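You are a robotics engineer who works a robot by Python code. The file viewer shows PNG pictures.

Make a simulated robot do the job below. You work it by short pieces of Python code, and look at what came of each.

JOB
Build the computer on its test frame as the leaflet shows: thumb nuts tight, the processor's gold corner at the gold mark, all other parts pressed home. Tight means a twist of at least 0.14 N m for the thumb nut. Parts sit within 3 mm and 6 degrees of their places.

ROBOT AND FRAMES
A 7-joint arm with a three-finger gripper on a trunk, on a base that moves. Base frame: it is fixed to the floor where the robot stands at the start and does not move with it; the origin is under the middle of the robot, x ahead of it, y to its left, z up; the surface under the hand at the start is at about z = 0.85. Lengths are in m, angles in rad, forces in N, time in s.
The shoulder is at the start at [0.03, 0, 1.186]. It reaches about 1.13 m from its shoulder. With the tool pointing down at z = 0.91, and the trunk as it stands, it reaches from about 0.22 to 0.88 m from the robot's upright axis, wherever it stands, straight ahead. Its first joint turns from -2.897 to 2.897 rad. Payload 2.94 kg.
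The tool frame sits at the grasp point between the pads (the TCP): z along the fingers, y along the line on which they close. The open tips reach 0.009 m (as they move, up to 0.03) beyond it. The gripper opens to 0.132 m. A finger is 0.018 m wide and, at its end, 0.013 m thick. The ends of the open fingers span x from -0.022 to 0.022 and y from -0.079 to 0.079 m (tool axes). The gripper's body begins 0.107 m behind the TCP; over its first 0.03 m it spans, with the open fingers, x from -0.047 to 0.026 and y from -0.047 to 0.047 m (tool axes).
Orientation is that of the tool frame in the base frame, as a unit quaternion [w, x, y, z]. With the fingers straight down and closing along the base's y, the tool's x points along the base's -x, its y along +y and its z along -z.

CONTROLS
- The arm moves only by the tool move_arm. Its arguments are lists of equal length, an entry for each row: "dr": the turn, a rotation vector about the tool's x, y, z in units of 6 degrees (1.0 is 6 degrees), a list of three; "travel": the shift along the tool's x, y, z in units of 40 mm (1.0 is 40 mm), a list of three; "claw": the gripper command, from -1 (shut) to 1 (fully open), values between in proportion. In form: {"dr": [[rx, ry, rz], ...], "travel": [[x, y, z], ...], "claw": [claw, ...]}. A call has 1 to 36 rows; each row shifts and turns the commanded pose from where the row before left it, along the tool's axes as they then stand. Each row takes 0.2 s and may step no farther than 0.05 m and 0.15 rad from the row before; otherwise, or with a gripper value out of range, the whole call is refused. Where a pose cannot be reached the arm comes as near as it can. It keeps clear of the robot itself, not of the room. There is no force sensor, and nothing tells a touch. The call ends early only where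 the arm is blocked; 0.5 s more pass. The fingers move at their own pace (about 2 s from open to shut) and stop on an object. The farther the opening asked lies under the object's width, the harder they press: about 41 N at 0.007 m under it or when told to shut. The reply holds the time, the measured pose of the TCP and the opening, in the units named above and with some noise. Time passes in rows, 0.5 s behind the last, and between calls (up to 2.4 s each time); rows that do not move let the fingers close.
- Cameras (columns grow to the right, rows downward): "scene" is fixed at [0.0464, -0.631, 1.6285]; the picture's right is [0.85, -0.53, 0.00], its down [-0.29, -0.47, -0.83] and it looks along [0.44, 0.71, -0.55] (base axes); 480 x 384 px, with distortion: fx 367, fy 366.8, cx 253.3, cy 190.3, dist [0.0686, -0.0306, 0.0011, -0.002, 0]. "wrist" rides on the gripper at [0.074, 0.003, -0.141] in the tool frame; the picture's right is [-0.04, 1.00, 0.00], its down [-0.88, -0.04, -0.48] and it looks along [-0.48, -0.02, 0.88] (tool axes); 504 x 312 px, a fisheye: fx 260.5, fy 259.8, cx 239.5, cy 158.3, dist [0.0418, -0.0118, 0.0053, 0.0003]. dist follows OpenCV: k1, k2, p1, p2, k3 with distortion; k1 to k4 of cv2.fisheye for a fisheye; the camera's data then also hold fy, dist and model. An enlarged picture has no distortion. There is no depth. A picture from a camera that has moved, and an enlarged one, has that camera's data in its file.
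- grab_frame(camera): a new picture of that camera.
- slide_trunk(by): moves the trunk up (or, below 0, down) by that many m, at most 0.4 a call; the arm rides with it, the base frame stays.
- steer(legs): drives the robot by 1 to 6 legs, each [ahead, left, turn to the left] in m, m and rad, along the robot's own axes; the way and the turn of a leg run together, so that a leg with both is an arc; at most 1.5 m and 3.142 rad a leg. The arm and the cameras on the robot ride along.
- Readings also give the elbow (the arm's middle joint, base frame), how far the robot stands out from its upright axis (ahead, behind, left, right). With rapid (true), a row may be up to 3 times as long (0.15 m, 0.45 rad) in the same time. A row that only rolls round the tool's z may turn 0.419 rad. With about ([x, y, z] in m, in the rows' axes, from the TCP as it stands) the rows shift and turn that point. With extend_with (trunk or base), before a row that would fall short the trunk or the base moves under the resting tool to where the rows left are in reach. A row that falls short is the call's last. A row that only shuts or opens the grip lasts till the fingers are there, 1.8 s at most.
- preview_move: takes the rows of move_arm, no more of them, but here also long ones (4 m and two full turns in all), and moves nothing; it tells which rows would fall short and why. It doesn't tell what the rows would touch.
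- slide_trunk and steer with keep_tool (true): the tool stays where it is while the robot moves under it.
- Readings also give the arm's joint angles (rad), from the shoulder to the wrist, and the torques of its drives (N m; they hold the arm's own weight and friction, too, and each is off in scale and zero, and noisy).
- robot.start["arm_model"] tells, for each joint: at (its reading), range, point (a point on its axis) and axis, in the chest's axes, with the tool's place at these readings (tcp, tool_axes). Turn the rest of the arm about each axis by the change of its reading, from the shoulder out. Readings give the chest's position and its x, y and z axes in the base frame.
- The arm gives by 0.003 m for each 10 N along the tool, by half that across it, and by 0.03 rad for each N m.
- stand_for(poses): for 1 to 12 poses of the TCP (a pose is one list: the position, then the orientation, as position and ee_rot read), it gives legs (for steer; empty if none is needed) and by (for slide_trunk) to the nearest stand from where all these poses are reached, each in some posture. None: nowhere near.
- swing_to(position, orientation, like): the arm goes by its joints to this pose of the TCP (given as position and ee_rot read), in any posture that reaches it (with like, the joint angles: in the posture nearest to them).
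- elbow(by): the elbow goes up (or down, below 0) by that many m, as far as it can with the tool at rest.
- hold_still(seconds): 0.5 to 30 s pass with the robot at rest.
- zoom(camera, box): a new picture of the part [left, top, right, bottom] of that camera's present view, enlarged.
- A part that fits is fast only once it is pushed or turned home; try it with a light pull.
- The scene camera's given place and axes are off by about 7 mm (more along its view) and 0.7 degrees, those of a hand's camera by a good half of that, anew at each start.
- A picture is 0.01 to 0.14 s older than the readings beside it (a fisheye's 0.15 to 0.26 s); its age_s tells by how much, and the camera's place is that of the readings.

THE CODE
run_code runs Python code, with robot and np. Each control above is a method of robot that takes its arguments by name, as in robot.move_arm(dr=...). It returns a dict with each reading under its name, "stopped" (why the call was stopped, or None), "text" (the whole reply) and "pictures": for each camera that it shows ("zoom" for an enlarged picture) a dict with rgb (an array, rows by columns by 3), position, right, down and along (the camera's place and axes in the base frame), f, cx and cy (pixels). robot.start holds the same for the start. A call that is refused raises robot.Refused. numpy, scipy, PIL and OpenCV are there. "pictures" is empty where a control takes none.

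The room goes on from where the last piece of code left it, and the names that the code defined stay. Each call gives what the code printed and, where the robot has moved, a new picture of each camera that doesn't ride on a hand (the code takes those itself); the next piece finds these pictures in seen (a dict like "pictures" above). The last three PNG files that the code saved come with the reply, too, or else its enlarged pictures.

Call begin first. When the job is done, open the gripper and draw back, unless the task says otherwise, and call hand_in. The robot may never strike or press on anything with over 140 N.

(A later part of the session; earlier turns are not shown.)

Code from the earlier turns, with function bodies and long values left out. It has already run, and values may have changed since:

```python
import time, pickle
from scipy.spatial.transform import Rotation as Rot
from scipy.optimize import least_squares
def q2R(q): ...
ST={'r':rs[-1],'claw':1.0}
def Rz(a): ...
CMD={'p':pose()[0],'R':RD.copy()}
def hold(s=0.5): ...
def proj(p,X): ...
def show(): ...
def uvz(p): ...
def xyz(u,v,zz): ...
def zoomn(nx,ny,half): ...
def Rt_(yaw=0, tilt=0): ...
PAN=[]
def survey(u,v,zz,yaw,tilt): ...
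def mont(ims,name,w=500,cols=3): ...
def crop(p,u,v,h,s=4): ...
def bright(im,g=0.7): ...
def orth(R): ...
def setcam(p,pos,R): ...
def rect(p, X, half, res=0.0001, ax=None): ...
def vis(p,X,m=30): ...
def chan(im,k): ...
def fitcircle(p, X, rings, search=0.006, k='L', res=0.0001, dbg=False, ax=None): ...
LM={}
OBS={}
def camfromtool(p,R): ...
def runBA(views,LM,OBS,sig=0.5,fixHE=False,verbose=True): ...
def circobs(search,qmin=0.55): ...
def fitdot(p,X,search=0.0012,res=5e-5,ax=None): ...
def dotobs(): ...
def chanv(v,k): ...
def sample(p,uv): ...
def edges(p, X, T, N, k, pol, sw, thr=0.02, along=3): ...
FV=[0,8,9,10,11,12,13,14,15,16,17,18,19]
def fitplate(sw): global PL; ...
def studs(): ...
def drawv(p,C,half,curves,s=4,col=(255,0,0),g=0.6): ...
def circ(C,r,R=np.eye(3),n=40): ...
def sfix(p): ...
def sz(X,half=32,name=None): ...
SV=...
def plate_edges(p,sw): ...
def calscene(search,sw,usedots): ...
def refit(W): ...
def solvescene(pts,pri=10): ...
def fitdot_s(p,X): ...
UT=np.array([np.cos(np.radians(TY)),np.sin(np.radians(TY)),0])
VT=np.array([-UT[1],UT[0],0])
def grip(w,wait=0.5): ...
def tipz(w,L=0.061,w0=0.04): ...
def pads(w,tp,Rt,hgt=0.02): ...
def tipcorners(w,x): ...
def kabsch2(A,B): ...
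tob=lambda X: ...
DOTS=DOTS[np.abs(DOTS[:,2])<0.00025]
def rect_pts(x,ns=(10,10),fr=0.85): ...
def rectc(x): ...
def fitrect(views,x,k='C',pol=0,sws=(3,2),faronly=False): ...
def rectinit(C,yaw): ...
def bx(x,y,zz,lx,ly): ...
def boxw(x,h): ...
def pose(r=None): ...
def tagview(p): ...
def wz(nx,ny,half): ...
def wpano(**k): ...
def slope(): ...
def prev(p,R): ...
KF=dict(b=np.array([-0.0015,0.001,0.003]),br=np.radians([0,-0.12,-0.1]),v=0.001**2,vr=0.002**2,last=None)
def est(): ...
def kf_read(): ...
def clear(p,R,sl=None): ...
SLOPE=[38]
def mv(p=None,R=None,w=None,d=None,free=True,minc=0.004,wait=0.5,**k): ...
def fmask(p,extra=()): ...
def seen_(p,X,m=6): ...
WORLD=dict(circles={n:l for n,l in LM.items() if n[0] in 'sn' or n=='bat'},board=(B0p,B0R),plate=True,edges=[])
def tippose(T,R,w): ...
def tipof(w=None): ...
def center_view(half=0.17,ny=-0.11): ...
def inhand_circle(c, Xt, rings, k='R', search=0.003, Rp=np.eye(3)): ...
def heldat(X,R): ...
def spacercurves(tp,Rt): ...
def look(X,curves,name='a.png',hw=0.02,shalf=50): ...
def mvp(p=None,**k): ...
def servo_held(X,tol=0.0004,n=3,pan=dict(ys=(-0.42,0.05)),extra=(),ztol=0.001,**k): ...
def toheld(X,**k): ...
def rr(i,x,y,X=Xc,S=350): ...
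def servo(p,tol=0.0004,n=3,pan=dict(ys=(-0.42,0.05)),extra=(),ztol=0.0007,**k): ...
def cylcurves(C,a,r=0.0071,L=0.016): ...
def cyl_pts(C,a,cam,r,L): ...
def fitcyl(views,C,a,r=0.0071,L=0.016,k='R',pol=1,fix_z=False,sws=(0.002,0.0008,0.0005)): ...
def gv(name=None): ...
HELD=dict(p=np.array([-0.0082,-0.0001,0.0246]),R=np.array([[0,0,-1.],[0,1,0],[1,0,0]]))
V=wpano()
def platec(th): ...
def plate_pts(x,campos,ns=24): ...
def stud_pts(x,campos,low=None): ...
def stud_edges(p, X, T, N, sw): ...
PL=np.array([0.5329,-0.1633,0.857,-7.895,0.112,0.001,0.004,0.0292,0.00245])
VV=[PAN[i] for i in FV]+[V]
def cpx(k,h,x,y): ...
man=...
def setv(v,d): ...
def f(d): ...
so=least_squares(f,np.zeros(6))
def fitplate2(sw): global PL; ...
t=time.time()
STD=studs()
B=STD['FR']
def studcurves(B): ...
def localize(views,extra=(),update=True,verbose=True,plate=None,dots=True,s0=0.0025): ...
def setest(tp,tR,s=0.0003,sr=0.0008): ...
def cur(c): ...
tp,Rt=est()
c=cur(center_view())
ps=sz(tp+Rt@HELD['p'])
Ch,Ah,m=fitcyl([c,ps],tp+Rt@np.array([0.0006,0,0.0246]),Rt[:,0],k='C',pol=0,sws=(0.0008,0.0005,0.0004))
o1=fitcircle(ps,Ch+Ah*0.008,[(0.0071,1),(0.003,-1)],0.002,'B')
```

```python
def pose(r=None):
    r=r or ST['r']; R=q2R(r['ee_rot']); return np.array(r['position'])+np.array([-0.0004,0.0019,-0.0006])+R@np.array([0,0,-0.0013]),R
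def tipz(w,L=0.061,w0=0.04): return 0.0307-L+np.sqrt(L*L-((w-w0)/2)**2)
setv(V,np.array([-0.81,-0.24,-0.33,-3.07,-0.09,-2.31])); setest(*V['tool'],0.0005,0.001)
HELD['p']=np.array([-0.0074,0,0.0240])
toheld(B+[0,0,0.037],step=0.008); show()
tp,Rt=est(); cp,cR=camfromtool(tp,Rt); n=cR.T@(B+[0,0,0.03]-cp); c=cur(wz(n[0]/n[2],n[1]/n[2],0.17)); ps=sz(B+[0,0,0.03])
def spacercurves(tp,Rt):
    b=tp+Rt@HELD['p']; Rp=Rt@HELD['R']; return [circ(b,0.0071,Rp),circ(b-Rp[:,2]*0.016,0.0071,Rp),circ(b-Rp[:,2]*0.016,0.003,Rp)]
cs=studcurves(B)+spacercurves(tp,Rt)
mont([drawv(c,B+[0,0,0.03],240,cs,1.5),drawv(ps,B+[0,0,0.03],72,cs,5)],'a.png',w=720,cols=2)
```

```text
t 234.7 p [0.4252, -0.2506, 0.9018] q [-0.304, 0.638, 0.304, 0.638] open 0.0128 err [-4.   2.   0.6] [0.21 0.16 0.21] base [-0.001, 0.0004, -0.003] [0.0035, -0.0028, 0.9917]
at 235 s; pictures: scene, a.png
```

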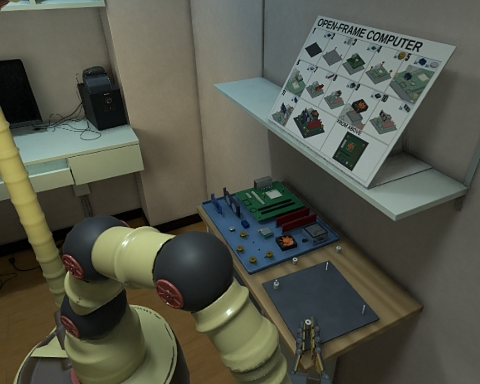

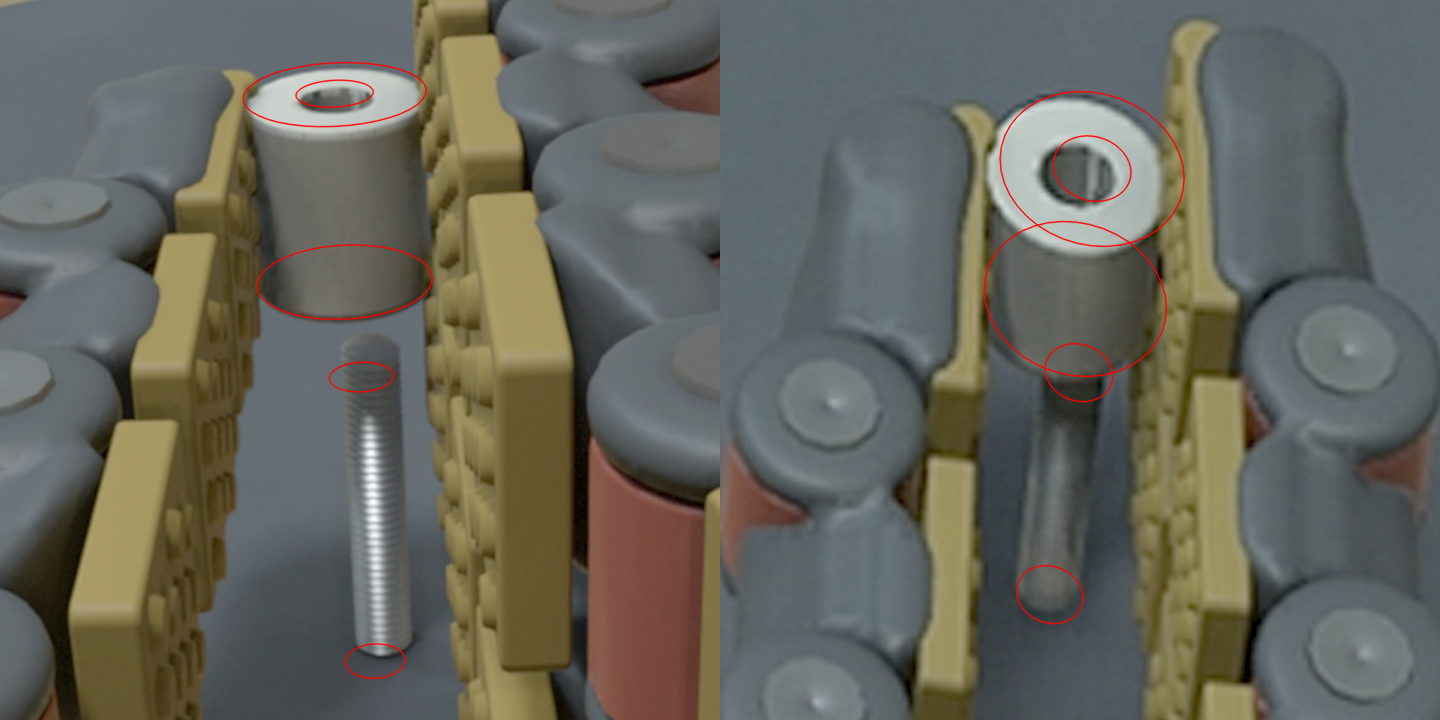

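```python
tp,Rt=est(); setest(tp-Rt[:,1]*0.0008-Rt[:,2]*0.00025+[0,0,-0.00175],Rt,0.0002,0.0005); print((est()[0]+Rt@HELD['p']-B)*1000)
def look2(X,cs,hw=240,hs=72,S=600):
    tp,Rt=est(); cp,cR=camfromtool(tp,Rt); n=cR.T@(np.array(X)-cp); c=cur(wz(n[0]/n[2],n[1]/n[2],0.17)); ps=sz(X)
    mont([drawv(c,X,hw,cs,S/2/hw),drawv(ps,X,hs,cs,S/2/hs)],'a.png',w=S,cols=2); return c,ps
toheld(B+[0,0,0.0335],step=0.004,free=False)
c,ps=look2(B+[0,0,0.03],studcurves(B)+spacercurves(*est()),200,60)
```

```text
[-1.3024  1.2152 35.3469]
at 236 s; pictures: scene, a.png
```

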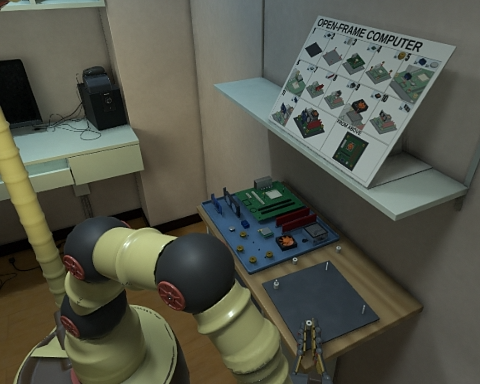

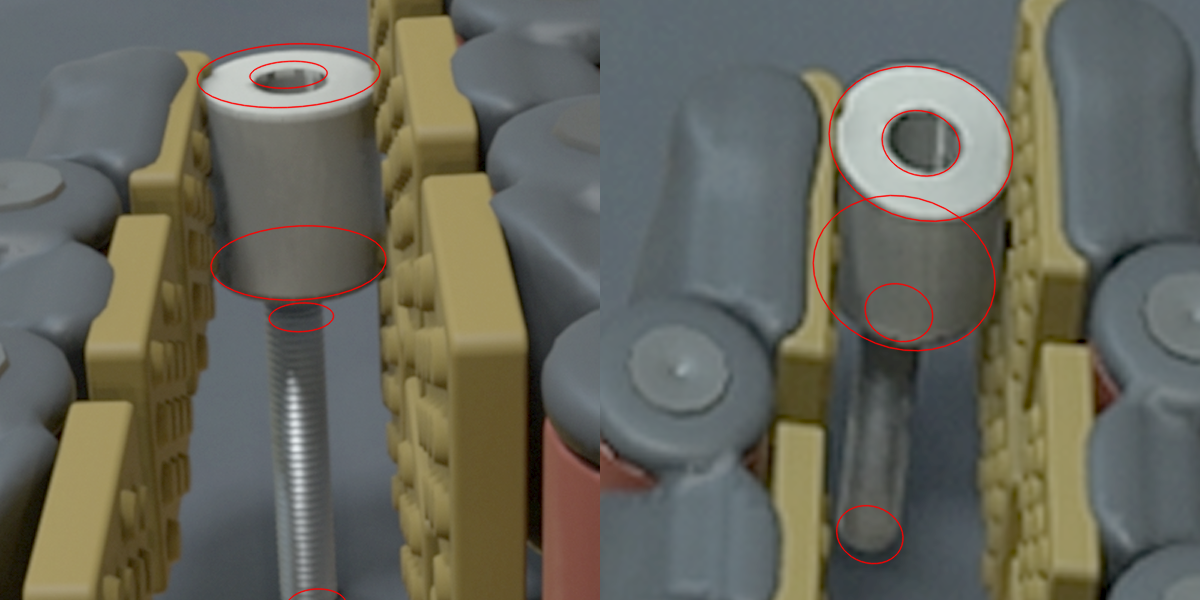

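```python
tp,Rt=est(); setest(tp+Rt[:,1]*0.0004,Rt,0.0002,0.0005)
toheld(B+[0,0,0.028],step=0.002,free=False); c0=center_view()
toheld(B+[0,0,0.021],step=0.002,free=False); show()
c,ps=look2(B+[0,0,0.025],studcurves(B)+spacercurves(*est()),200,60)
```

```text
t 238.8 p [0.4273, -0.2532, 0.8872] q [-0.304, 0.638, 0.305, 0.638] open 0.0128 err [-2.9  0.4  0.3] [0.14 0.13 0.28] base [-0.001, 0.0004, -0.003] [0.0032, -0.003, 0.9917]
at 239 s; pictures: scene, a.png
```

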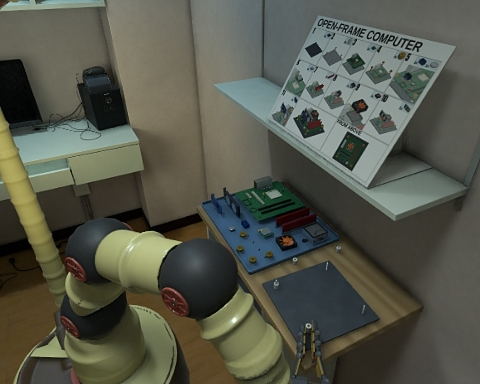

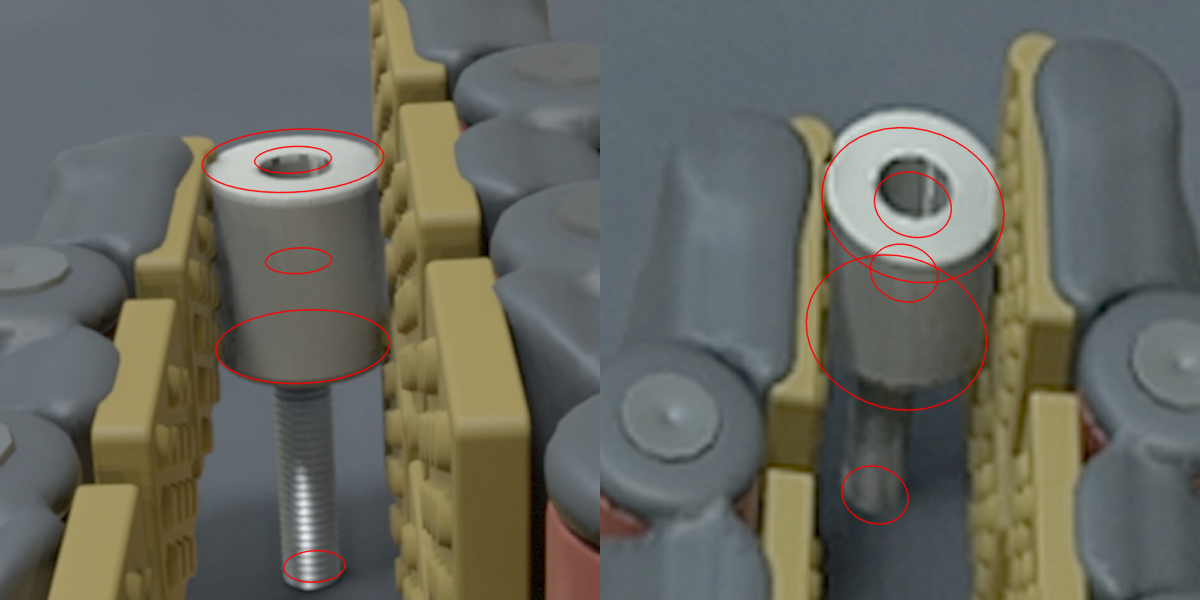

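```python
mvp(d=[0,0,-0.003],step=0.002,free=False); print(grip(0.024,1.0))
c,ps=look2(B+[0,0,0.02],studcurves(B),200,60)
```

```text
0.0245
at 242 s; pictures: scene, a.png
```

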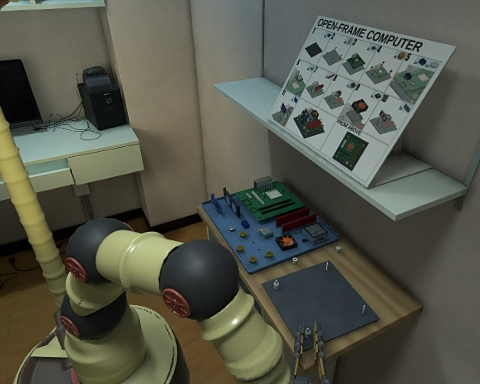

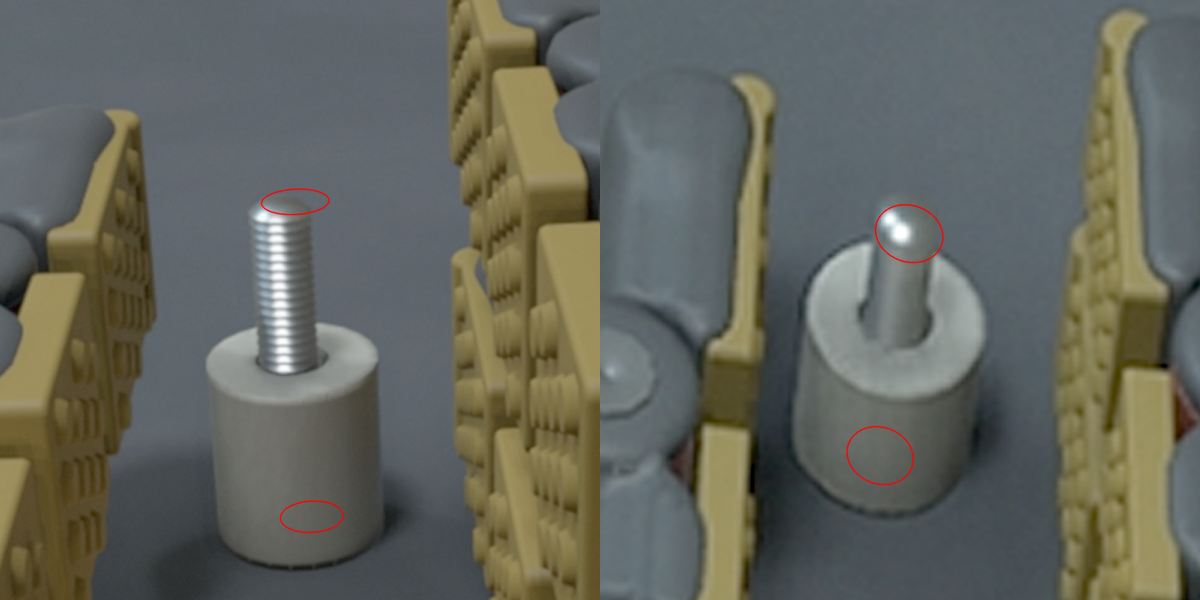

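```python
mvp(d=[0,0,0.10],step=0.02); mv(xyz(0.45,-0.19,1.01),Rt_(-125),rstep=0.1); mv(xyz(0.47,-0.06,0.98),Rt_(0),rstep=0.14); show(); print(slope())
WORLD['low']['FR']=0.019
V=wpano(ys=(-0.42,0.05)); localize(V)
for k in ('FL','FR'):
    if seen_(V,STD[k]+[0,0,0.016],30)[0]:
        o=fitcircle(V,STD[k]+[0,0,0.016],[(0.0071,1)],0.002,'R'); print(k,(o['X']-STD[k])*1000,o['q']); WORLD['circles']['s'+k]=dict(X=o['X'],rings=[(0.0071,1)],k='R',sig=2)
s=LM['s3']['X']
def vline(v,zz,u0=0.54,u1=0.60): return np.array([xyz(u0,v,zz),xyz(u1,v,zz)])
cs=[vline(0.040,0.849),vline(0.040,0.863),vline(0.046,0.863),vline(0.046,0.853)]
mont([drawv(p,s+VT*0.012,h,cs,200/h) for p,h in ((PAN[11],90),(PAN[12],90),(PAN[16],90),(PAN[9],90),(PAN[0],90),(sfix(SV[4]),70))],'a.png',w=400)
```

```text
t 253.1 p [0.4641, -0.0967, 0.981] q [0.0, 0.034, 0.999, -0.001] open 0.0245 err [-2.8  1.6  3.3] [ 0.34 -0.01  0.02] base [-0.001, 0.0004, -0.003] [0.0025, 0.0, 0.9909]
29.63358762331589
loc d [ 0.17 -0.26 -0.92 -1.21 -2.09  1.79] sd [0.1  0.16 0.12] pts 2 edges 123 stud 29 med 0.19 vs read [ 0.2 -0.2 -1.1]
FR [ 0.6148  0.2723 16.    ] 0.9027777777777778
at 253 s; pictures: scene, a.png
```

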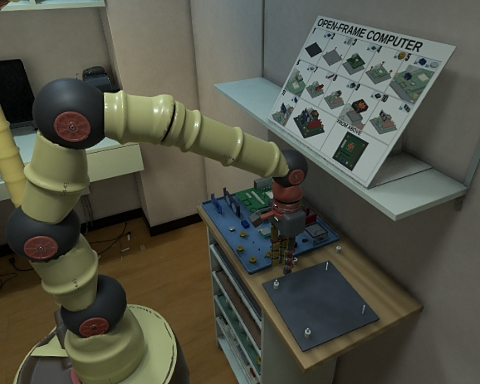

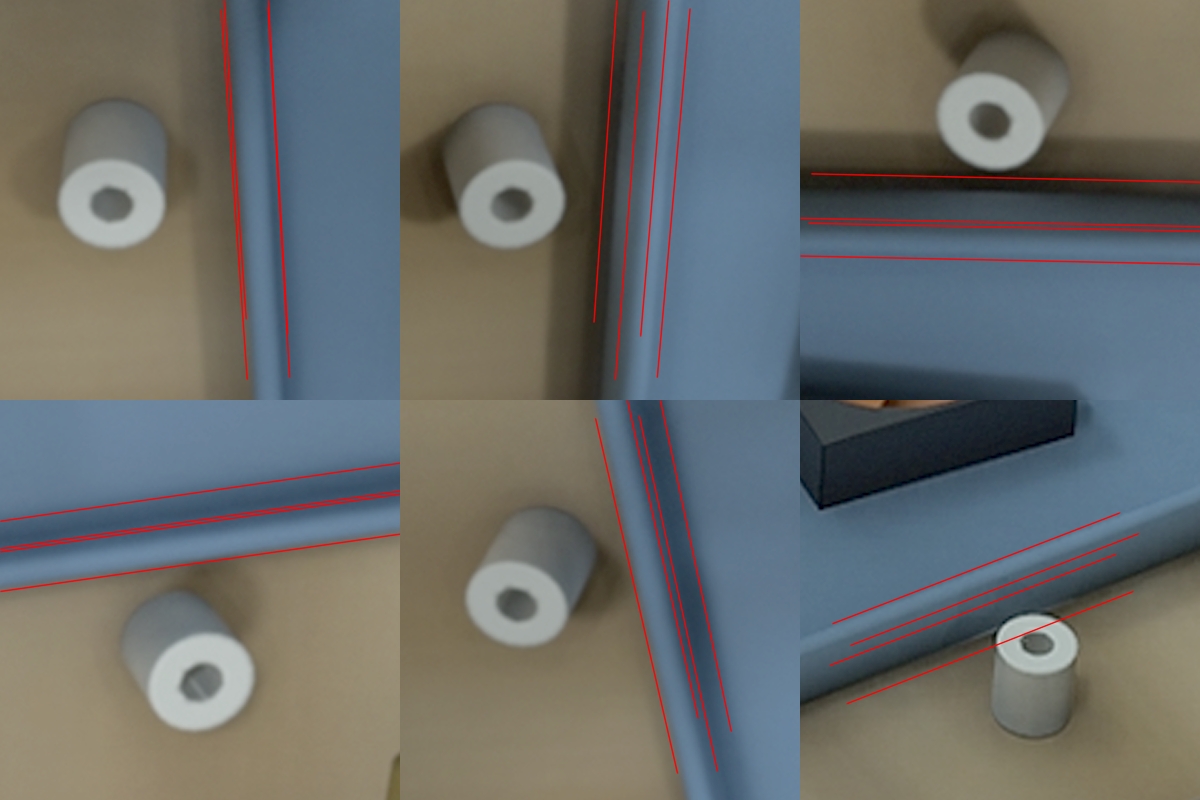

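```python
s=LM['s3']['X']; ZT=s[2]-0.016; R=Rt_(90,21)
TG=np.array([s[0],s[1],ZT+0.0098])+VT*0.001
for dd in [(-0.05,0.05),(-0.03,0.018),(0,0.018),(0,0)]:
    print(dd,round(clear(tippose(TG+UT*dd[0]+[0,0,dd[1]],R,0.013),R),4))
mv(tippose(TG-UT*0.07+[0,0,0.08],R,0.013),R,w=0.023)
mv(tippose(TG-UT*0.035+[0,0,0.022],R,0.013),R,step=0.015); V=servo(est()[0],n=1); print(slope())
mvp(tippose(TG+[0,0,0.019],R,0.013),step=0.01); V=servo(tippose(TG+[0,0,0.019],R,0.013),n=2,tol=0.0006)
c,ps=look2(s,cylcurves(s-[0,0,0.008],[0,0,1.]),240,72)
```

```text
(-0.05, 0.05) 0.0211
(-0.03, 0.018) 0.021
(0, 0.018) 0.0045
(0, 0) 0.0189
loc d [ 0.2  -0.43  0.42  0.34 -0.66  0.21] sd [0.1  0.08 0.1 ] pts 1 edges 60 stud 13 med 0.24 vs read [ 0.  -0.3 -0.1]
   err [-0.2   0.43 -0.42]
38.05606721173899
Traceback (most recent call last):
  File "code59", line 7, in <module>
    mvp(tippose(TG+[0,0,0.019],R,0.013),step=0.01); V=servo(tippose(TG+[0,0,0.019],R,0.013),n=2,tol=0.0006)
    ~~~^^^^^^^^^^^^^^^^^^^^^^^^^^^^^^^^^^^^^^^^^^^
  File "code36", line 1, in mvp
    def mvp(p=None,**k): return mv(p,None,**k)   # position only, keeps the orientation command
                                ~~^^^^^^^^^^^^
  File "code32", line 20, in mv
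    if c<minc and c<clear(e,eR)-0.0005: raise Exception('shelf clearance %.4f'%c)
                                        ^^^^^^^^^^^^^^^^^^^^^^^^^^^^^^^^^^^^^^^^^
Exception: shelf clearance 0.0034
at 259 s; pictures: scene, 775_zoom.png, 776_zoom.png, 777_zoom.png
```

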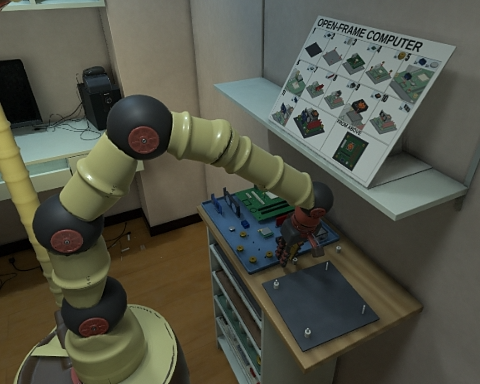

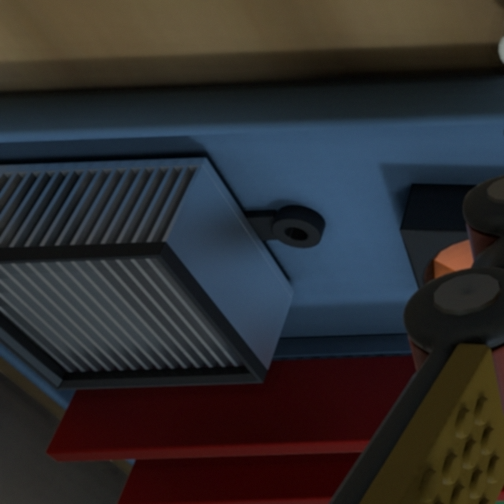

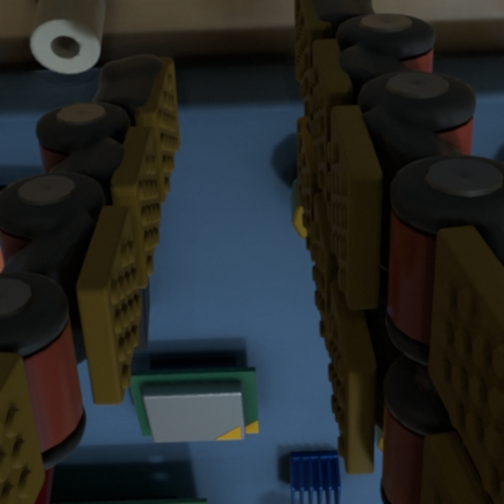

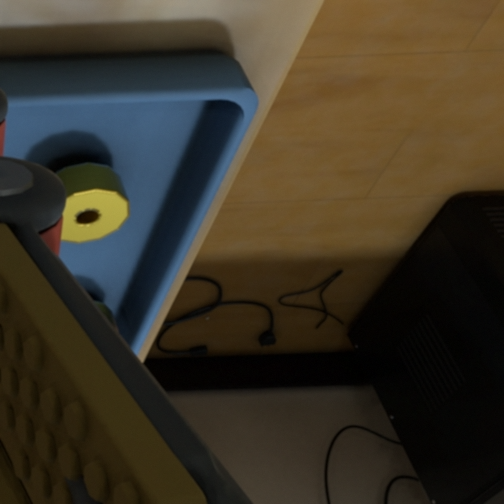

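```python
mvp(tippose(TG-UT*0.035+[0,0,0.0135],R,0.013),step=0.01)
print(clear(tippose(TG+[0,0,0.0135],R,0.013),R))
print(mvp(tippose(TG+[0,0,0.0135],R,0.013),step=0.008)); V=servo(tippose(TG+[0,0,0.0135],R,0.013),n=2,tol=0.0006)
c,ps=look2(s,cylcurves(s-[0,0,0.008],[0,0,1.]),240,72)
```

```text
0.007906410515992779
[-0.4814  1.0119 -0.7515]
loc d [-0.3   0.08 -1.11  1.5  -0.27 -0.44] sd [0.08 0.05 0.1 ] pts 1 edges 67 stud 21 med 0.25 vs read [-0.  -0.5 -0.7]
   err [ 0.51 -0.52  1.44]
loc d [ 0.11  0.16 -0.27  0.94 -0.71 -0.28] sd [0.08 0.06 0.11] pts 1 edges 67 stud 21 med 0.28 vs read [-0.7 -0.6 -0.4]
   err [-0.13 -0.32  0.47]
at 263 s; pictures: scene, a.png
```

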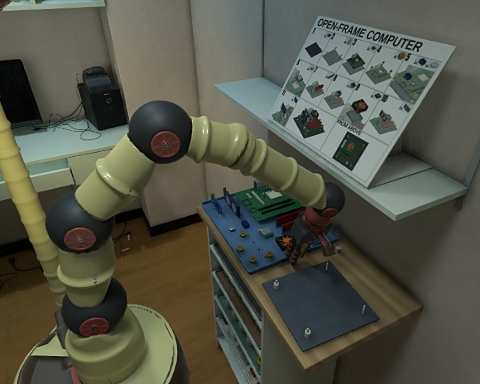

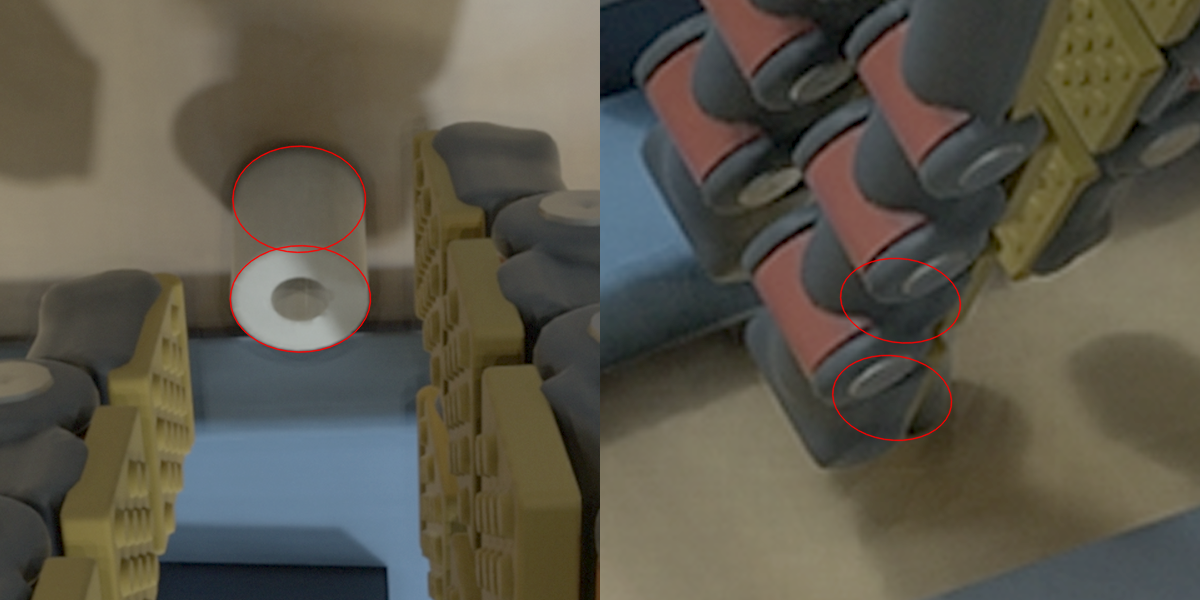

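```python
mvp(tippose(TG,R,0.013),step=0.004); V=servo(tippose(TG,R,0.013),n=2,tol=0.0006,ztol=0.0005)
tp,Rt=est(); Cs=Rt.T@(s-[0,0,0.008]-tp); As=Rt.T@np.array([0,0,1.]); print(Cs*1000,As)
def hview():
    c=cur(center_view()); tp,Rt=est(); return drawv(c,tp+Rt@Cs,130,cylcurves(tp+Rt@Cs,Rt@As),1.5)
ims=[hview()]
print(grip(0.006,1.5)); ims.append(hview())
mvp(d=[0,0,0.003],step=0.0015); print(ST['r']['opening']); ims.append(hview())
hold(3); print(ST['r']['opening']); ims.append(hview())
mont(ims,'a.png',w=390,cols=4)
```

```text
loc d [ 0.1  -0.08  0.99  1.13 -0.18 -0.06] sd [0.09 0.07 0.12] pts 1 edges 62 stud 19 med 0.28 vs read [ 0.   0.6 -0.7]
   err [-0.13  0.23 -1.38]
loc d [ 0.18 -0.18  1.07  0.88  0.41 -0.02] sd [0.09 0.07 0.12] pts 1 edges 62 stud 19 med 0.29 vs read [-0.   0.6 -0.8]
   err [-0.2   0.21 -1.28]
[ 1.9563  0.1731 31.7684] [-0.3614  0.0009 -0.9324]
0.0121
0.0121
0.0121
at 272 s; pictures: scene, a.png
```

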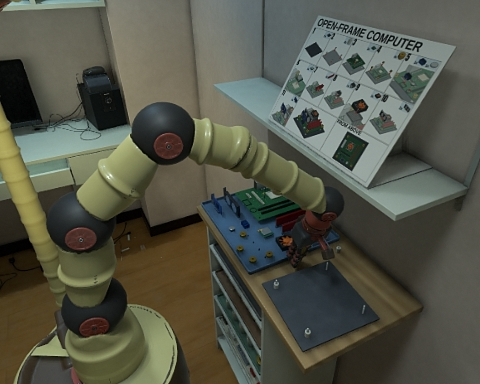

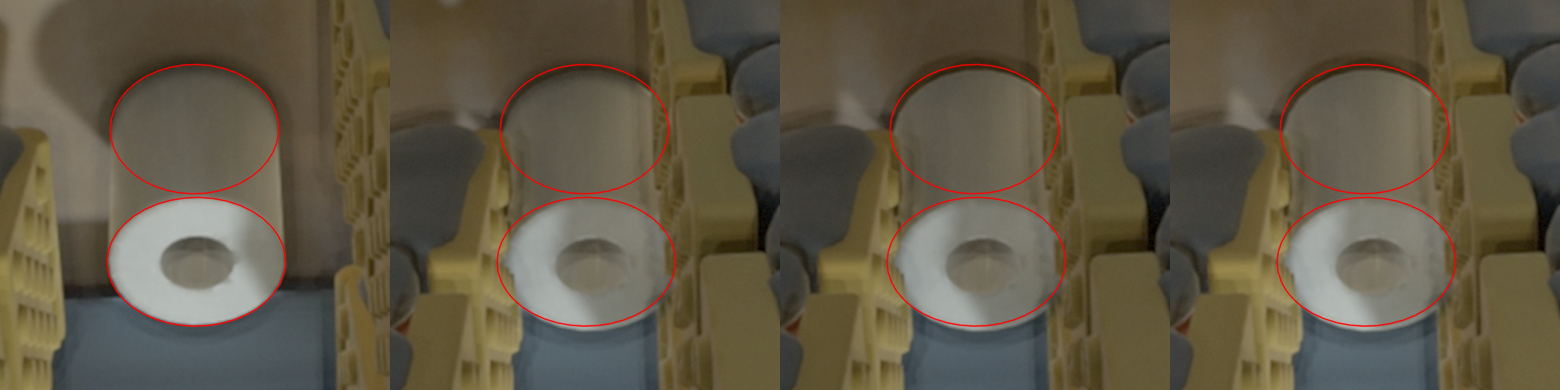

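```python
Cs=Cs+np.array([-0.0004,0.00045,0]); ims=[]
mvp(d=[0,0,0.004],step=0.002); KF['v']+=0.003**2; ims.append(hview()); hold(2); ims.append(hview())
V=wpano(ys=(-0.42,0.05)); del WORLD['circles']['s3']; localize(V); print(uvz(tipof()))
mvp(d=-UT*0.012+np.array([0,0,0.01]),step=0.005); ims.append(hview())
mvp(d=-UT*0.03+np.array([0,0,0.025]),step=0.01); ims.append(hview()); print(ST['r']['opening'])
mont(ims,'a.png',w=390,cols=4)
```

```text
loc d [-0.02 -0.22 -1.49 -0.62 -1.58  1.34] sd [0.13 0.07 0.14] pts 1 edges 64 stud 19 med 0.34 vs read [ 0.  -0.1 -0.7]
[0.568  0.0242 0.8652]
0.0121
at 279 s; pictures: scene, a.png
```

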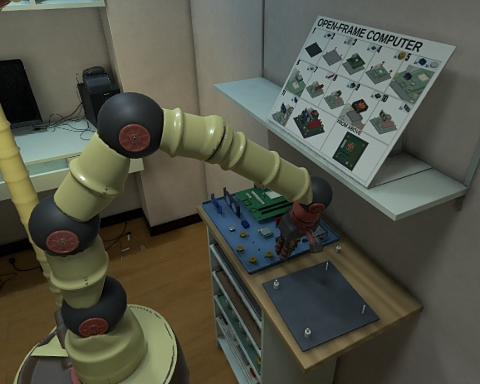

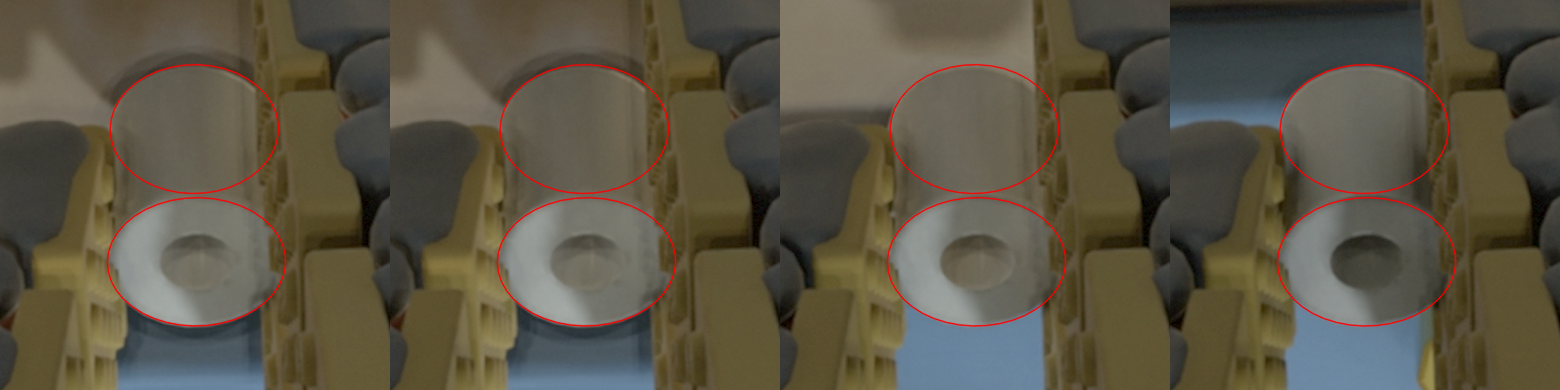

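```python
Cs=Cs+np.array([0,0.0003,0])
def setheld_cyl(Cs,As):
    zc=-As/np.linalg.norm(As); yc=np.array([0,1.,0]); yc-=zc*(yc@zc); yc/=np.linalg.norm(yc); HELD['p']=Cs+zc*0.008; HELD['R']=np.stack([np.cross(yc,zc),yc,zc],1)
setheld_cyl(Cs,As)
def Rfor(yaw): return Rt_(yaw,0)@HELD['R'].T
B=STD['BL']; R=Rfor(0)
mv(heldat(xyz(0.52,0.0,0.90),est()[1]),step=0.01)
mv(heldat(xyz(0.52,-0.02,0.90),R),R,rstep=0.1)
print(clear(heldat(B+[0,0,0.035],R),R))
mv(heldat(B+[0,0,0.035]-UT*0.03,R),R,step=0.02); V=servo(est()[0],n=1)
toheld(B+[0,0,0.034],step=0.008); V=servo_held(B+[0,0,0.034])
c,ps=look2(B+[0,0,0.03],studcurves(B)+spacercurves(*est()),200,60); print(slope())
```

```text
0.017724644412735975
loc d [-0.24 -0.08 -0.68  0.84  0.89 -0.42] sd [0.24 0.1  0.22] pts 0 edges 47 stud 9 med 0.19 vs read [-0.7  0.1 -0.4]
   err [0.24 0.08 0.68]
loc d [ 0.42 -0.7   0.19 -0.41 -0.19  0.27] sd [0.34 0.09 0.35] pts 0 edges 46 stud 8 med 0.1 vs read [ 0.9 -0.7 -1. ]
   err [-0.14  0.73 -0.86]
loc d [-0.21  0.1  -0.58 -0.12  0.06  0.24] sd [0.34 0.09 0.34] pts 0 edges 49 stud 12 med 0.1 vs read [-0.1 -0.4 -1.5]
   err [ 0.22 -0.1   0.22]
37.08203896001659
at 289 s; pictures: scene, a.png
```

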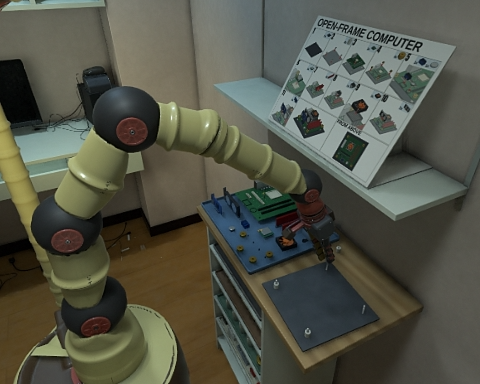

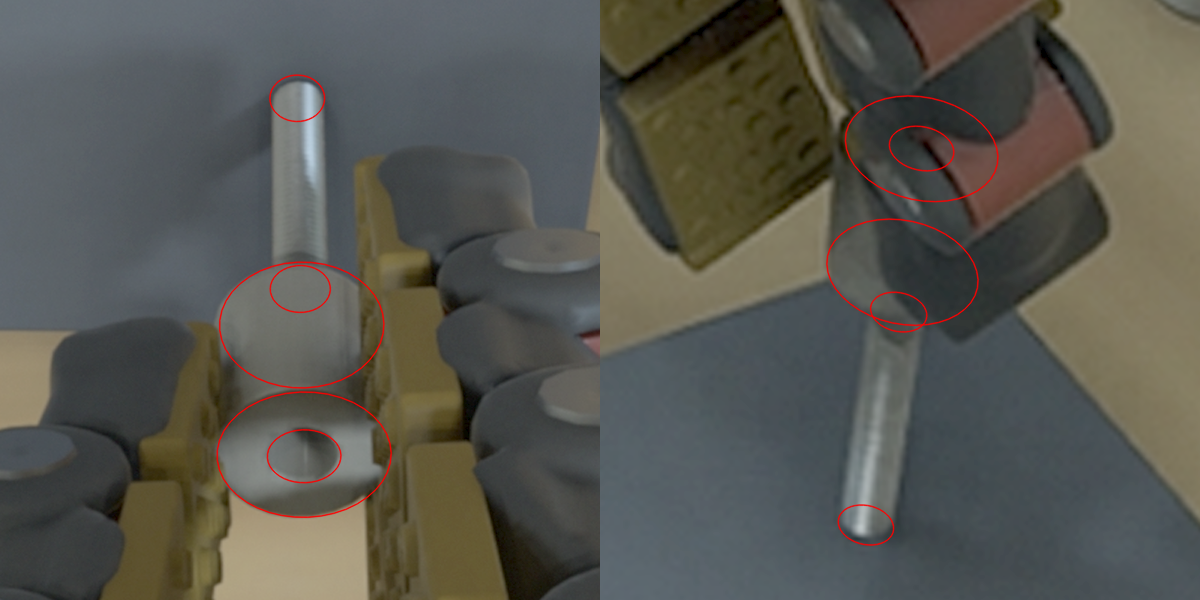

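```python
toheld(B+[0,0,0.027],step=0.002); V=servo_held(B+[0,0,0.027],n=1); ims=[hview()]
tp,Rt=est(); 
toheld(B+[0,0,0.018],step=0.003); V=servo_held(B+[0,0,0.018],n=1); ims.append(hview())
mont(ims,'a.png',w=390,cols=2)
```

```text
loc d [-0.11 -0.06 -0.48  0.08 -0.03  0.22] sd [0.35 0.09 0.34] pts 0 edges 45 stud 10 med 0.08 vs read [ 0.6 -0.4 -1.2]
   err [ 0.3  -0.07  0.25]
loc d [-0.09  0.21 -0.54  0.03  0.09  0.31] sd [0.38 0.09 0.37] pts 0 edges 40 stud 6 med 0.11 vs read [-1.   0.2 -0.7]
   err [-0.25 -0.2   0.5 ]
at 293 s; pictures: scene, a.png
```

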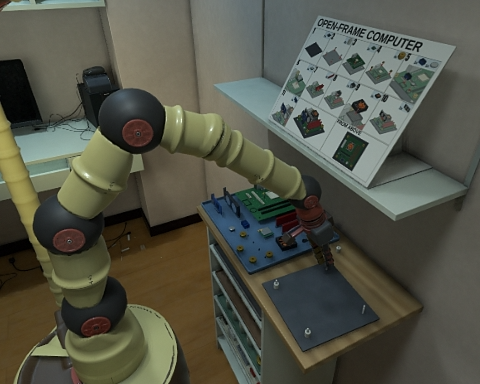

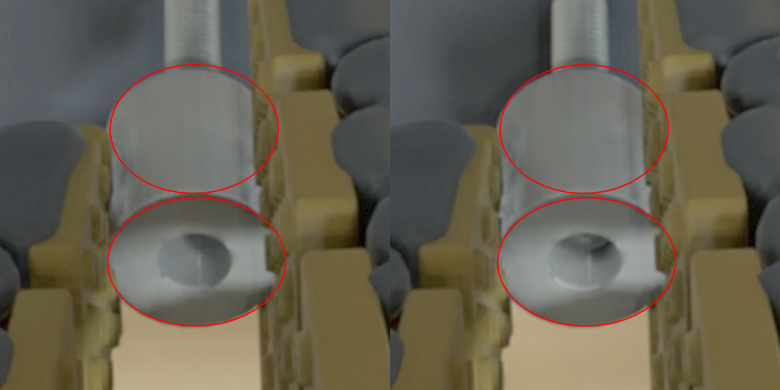

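```python
toheld(B+[0,0,0.004],step=0.003); print(grip(0.024,0.7))
mvp(d=-est()[1][:,2]*0.045,step=0.012); WORLD['low']['BL']=0.019
V=wpano(ys=(-0.42,0.05)); localize(V); o=fitcircle(V,B+[0,0,0.016],[(0.0071,1)],0.002,'R'); print((o['X']-B)*1000,o['q'])
ps=sz(B); mont([drawv(ps,B+[0,0,0.015],50,studcurves(B),3)],'a.png',w=300,cols=1)
mv(xyz(0.56,0.0,0.94),Rt_(0,21)); show(); print(slope(),ST['r']['joint angles'])
r=robot.slide_trunk(by=-0.045,keep_tool=True); ST['r']=r; print(r['stopped'],slope(),r['joint angles'],r['elbow'])
r=robot.elbow(by=-0.1); ST['r']=r; print(r['text'],slope())
KF['v']+=0.002**2; kf_read()
mvp(d=UT*0.03); print(slope(),ST['r']['joint angles']); mvp(d=-UT*0.03); print(slope(),ST['r']['joint angles'])
```

```text
0.0238
loc d [-0.73 -0.61 -0.29 -1.03 -0.16  0.54] sd [0.23 0.09 0.22] pts 0 edges 56 stud 14 med 0.13 vs read [-0.8 -0.6 -0.5]
[ 0.1343  0.3928 16.    ] 0.7777777777777778
t 299.0 p [0.5616, -0.0403, 0.9405] q [0.184, 0.036, 0.982, -0.008] open 0.0238 err [-0.2  4.7  1.9] [-0.03 -0.1  -0.07] base [-0.001, 0.0004, -0.003] [0.0028, 0.0006, 0.992]
37.769588314173575 [0.079, -0.138, 0.471, 1.897, 0.002, 0.541, -0.007]
None 31.69623568578686 [0.08, -0.171, 0.438, 1.857, 0.002, 0.646, -0.007] [0.0902, -0.0045, 1.3737]
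time: 302.0
position: [0.562, -0.041, 0.9398]
ee_rot: [0.182, 0.036, 0.983, -0.007]
opening: 0.0238
joint angles: [0.079, -0.625, 1.22, 1.283, 0.002, 0.895, -0.007]
joint torques: [0.06, -14.06, -21.26, -11.76, 0.13, -0.09, -0.41]
elbow: [0.058, 0.0007, 1.2777]
trunk travel left (down, up): [-0.011, 0.529]
robot x, y, heading: [-0.001, 0.0004, -0.003]
stands out: [0.595, 0.27, 0.275, 0.27]
chest position: [0.002, 0.0008, 0.9333]
chest axes: [[1.0, 0.0, -0.0024], [0.0, 1.0, -0.0008], [0.0024, 0.0008, 1.0]] 17.601473925568598
18.69009373631718 [0.082, -0.529, 1.211, 1.215, 0.003, 0.874, -0.009]
19.14845997242182 [0.086, -0.614, 1.22, 1.299, 0.009, 0.869, -0.016]
at 305 s; pictures: scene, a.png
```

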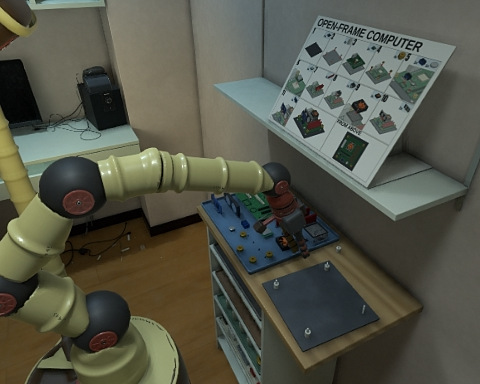

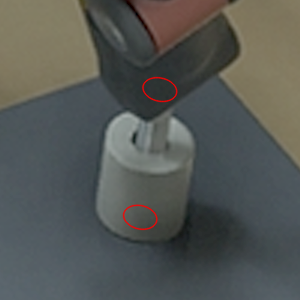

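```python
def elb(by):
    r=robot.elbow(by=by); ST['r']=r; KF['v']+=0.0015**2; KF['vr']+=0.002**2; hold(); kf_read(); SLOPE[0]=slope()+3; print('slope',round(slope(),1),r['joint angles'],r['stopped'])
def smv(p,R=None,seg=0.025,**k):
    p0,R0=est(); R1=R0 if R is None else R; p=np.array(p); n=int(np.ceil(max(np.linalg.norm(p-p0)/seg,1e-6))); rv=Rot.from_matrix(R0.T@R1).as_rotvec()
    for i in range(1,n+1):
        SLOPE[0]=slope()+3; d=mv(p0+(p-p0)*i/n,None if R is None else R0@Rot.from_rotvec(rv*i/n).as_matrix(),wait=0.5 if i==n else 0,**k)
    print('slope',round(slope(),1),'clear',round(clear(*est(),slope()),4),'dev',d.round(1))
s=LM['s4']['X']; ZT=s[2]-0.016; R=Rt_(0,22)
TG=np.array([s[0],s[1],ZT+0.0118])+UT*0.001
elb(-0.04)
smv(tippose(TG-UT*0.075+[0,0,0.04],R,0.013),R,w=0.023); elb(-0.03)
V=servo(est()[0],n=1)
print([round(clear(tippose(TG-UT*a+[0,0,a/2],R,0.013),R,sl),4) for a in (0.05,0.03,0.015,0) for sl in (15,22)])
mont([bright(V['rgb'])],'a.png',w=800,cols=1)
```

```text
slope 14.1 [0.086, -0.73, 1.419, 1.121, 0.007, 0.963, -0.014] None
slope 15.9 clear 0.0145 dev [-0.9  1.2  0.4]
slope 12.3 [0.073, -0.567, 1.487, 0.86, -0.002, 0.972, 0.0] None
loc d [-0.25 -0.16 -1.57 -0.51  0.35  0.09] sd [0.22 0.12 0.26] pts 1 edges 52 stud 13 med 0.2 vs read [-0.1 -0.2 -1.3]
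   err [0.25 0.16 1.57]
[0.0057, 0.0057, 0.009, 0.009, 0.0137, 0.0106, 0.0177, 0.0116]
at 311 s; pictures: scene, a.png
```

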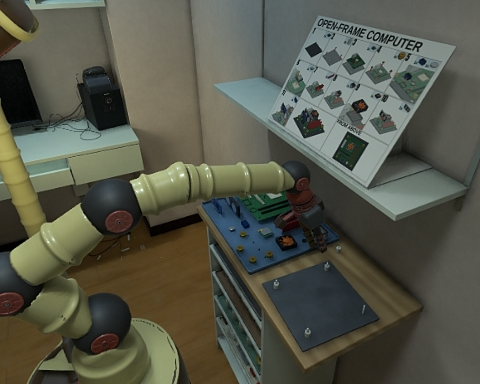

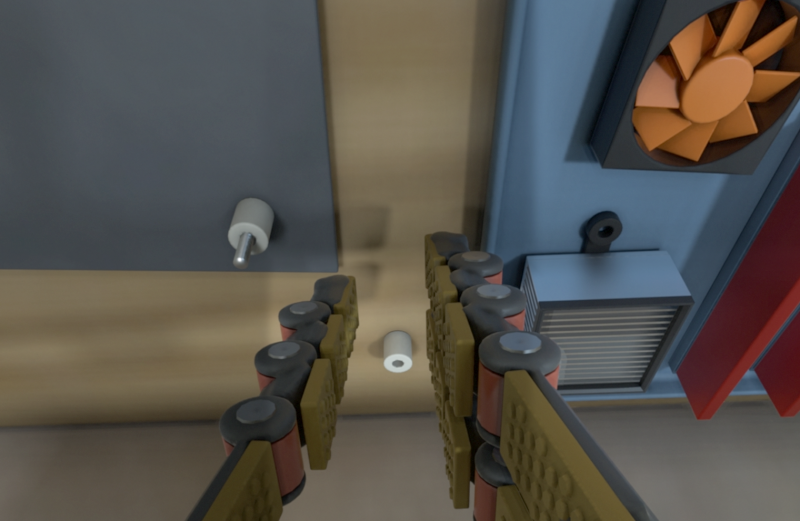

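```python
def pose(r=None):
    r=r or ST['r']; R=q2R(r['ee_rot']); return np.array(r['position'])+np.array([-0.0004,0.0018,-0.0013])+R@np.array([0,0,-0.0013]),R
WORLD['circles']['sBL']=dict(X=o['X'],rings=[(0.0071,1)],k='R',sig=2)
R=est()[1]
smv(tippose(TG-UT*0.07+[0,0,0.018],R,0.013),step=0.01)
smv(tippose(TG-UT*0.035+[0,0,0.008],R,0.013),step=0.01); V=servo(tippose(TG-UT*0.035+[0,0,0.008],R,0.013),n=2,tol=0.0007)
smv(tippose(TG+[0,0,0.002],R,0.013),step=0.006); V=servo(tippose(TG+[0,0,0.002],R,0.013),n=2,tol=0.0006)
c,ps=look2(s-[0,0,0.005],cylcurves(s-[0,0,0.008],[0,0,1.])+pads(0.023,*est()),240,72)
```

```text
slope 16.0 clear 0.0227 dev [ 1.8 -0.3  3.6]
slope 17.3 clear 0.0168 dev [-1.4 -1.   0.3]
loc d [ 0.7  -0.25  0.58  0.11  0.13  0.77] sd [0.13 0.08 0.17] pts 2 edges 44 stud 15 med 0.43 vs read [1.5 0.4 0.4]
   err [-0.16  0.66 -0.69]
slope 16.3 clear 0.0148 dev [-0.3 -1.3  0.3]
loc d [ 0.21 -0.66  0.75  0.17 -0.03 -0.05] sd [0.08 0.09 0.18] pts 2 edges 31 stud 12 med 0.41 vs read [0.4 0.2 0.6]
   err [-0.11  1.09 -0.84]
loc d [ 0.3   0.04  0.1   0.16 -0.21 -0.3 ] sd [0.07 0.08 0.17] pts 2 edges 30 stud 12 med 0.26 vs read [ 0.7 -0.8  0.9]
   err [-0.28  0.03 -0.13]
at 318 s; pictures: scene, a.png
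```

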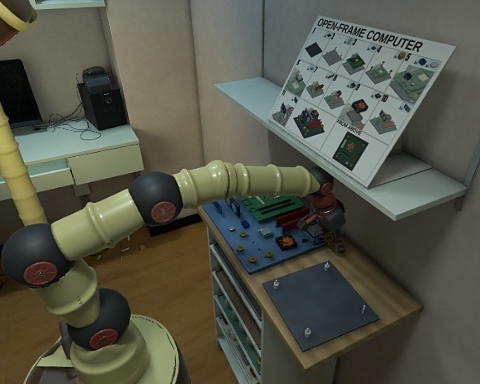

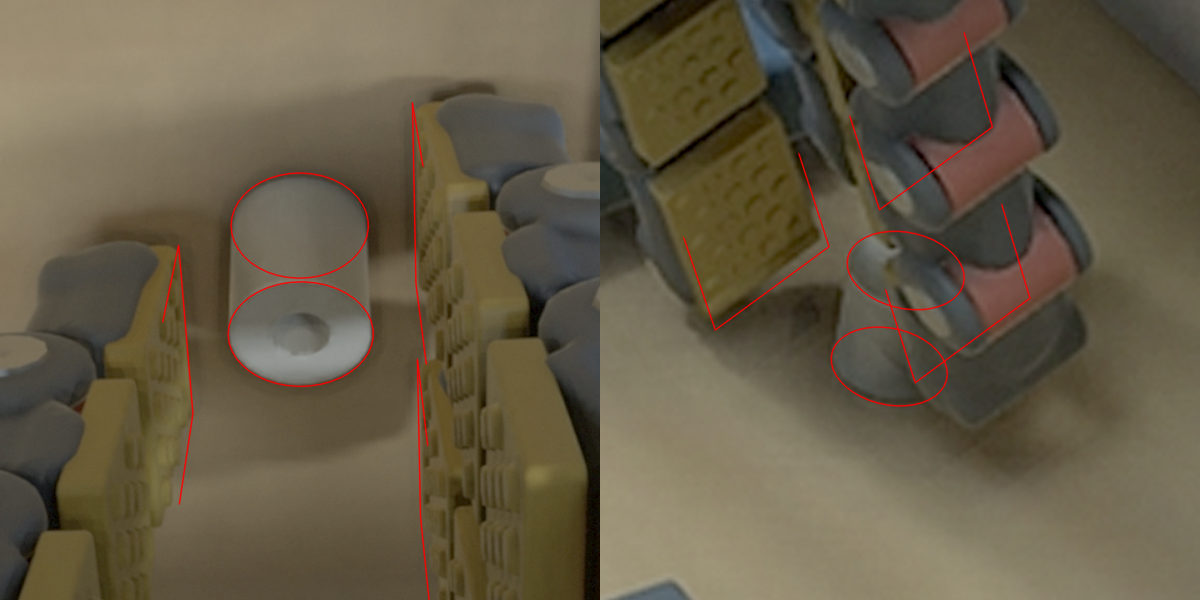

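```python
mvp(tippose(TG+[0,0,-0.0005],R,0.013),step=0.002); V=servo(tippose(TG+[0,0,-0.0005],R,0.013),n=1)
tp,Rt=est(); Cs=Rt.T@(s-[0,0,0.008]-tp); As=Rt.T@np.array([0,0,1.]); print(Cs*1000,As)
ims=[hview()]
print(grip(0.006,1.5)); ims.append(hview())
mvp(d=[0,0,0.003],step=0.0015); print(ST['r']['opening']); ims.append(hview())
mvp(d=[0,0,0.002]-UT*0.004,step=0.002); hold(2); print(ST['r']['opening']); ims.append(hview())
mont(ims,'a.png',w=390,cols=4); del WORLD['circles']['s4']
```

```text
loc d [-0.18  0.62  0.31 -0.15 -1.36 -0.43] sd [0.07 0.08 0.14] pts 2 edges 26 stud 8 med 0.38 vs read [-0.3  0.4 -0.4]
   err [ 0.17 -0.65 -0.4 ]
[ 2.1503 -0.618  32.3182] [-0.3766 -0.0024 -0.9264]
0.012
0.012
0.012
at 328 s; pictures: scene, a.png
```

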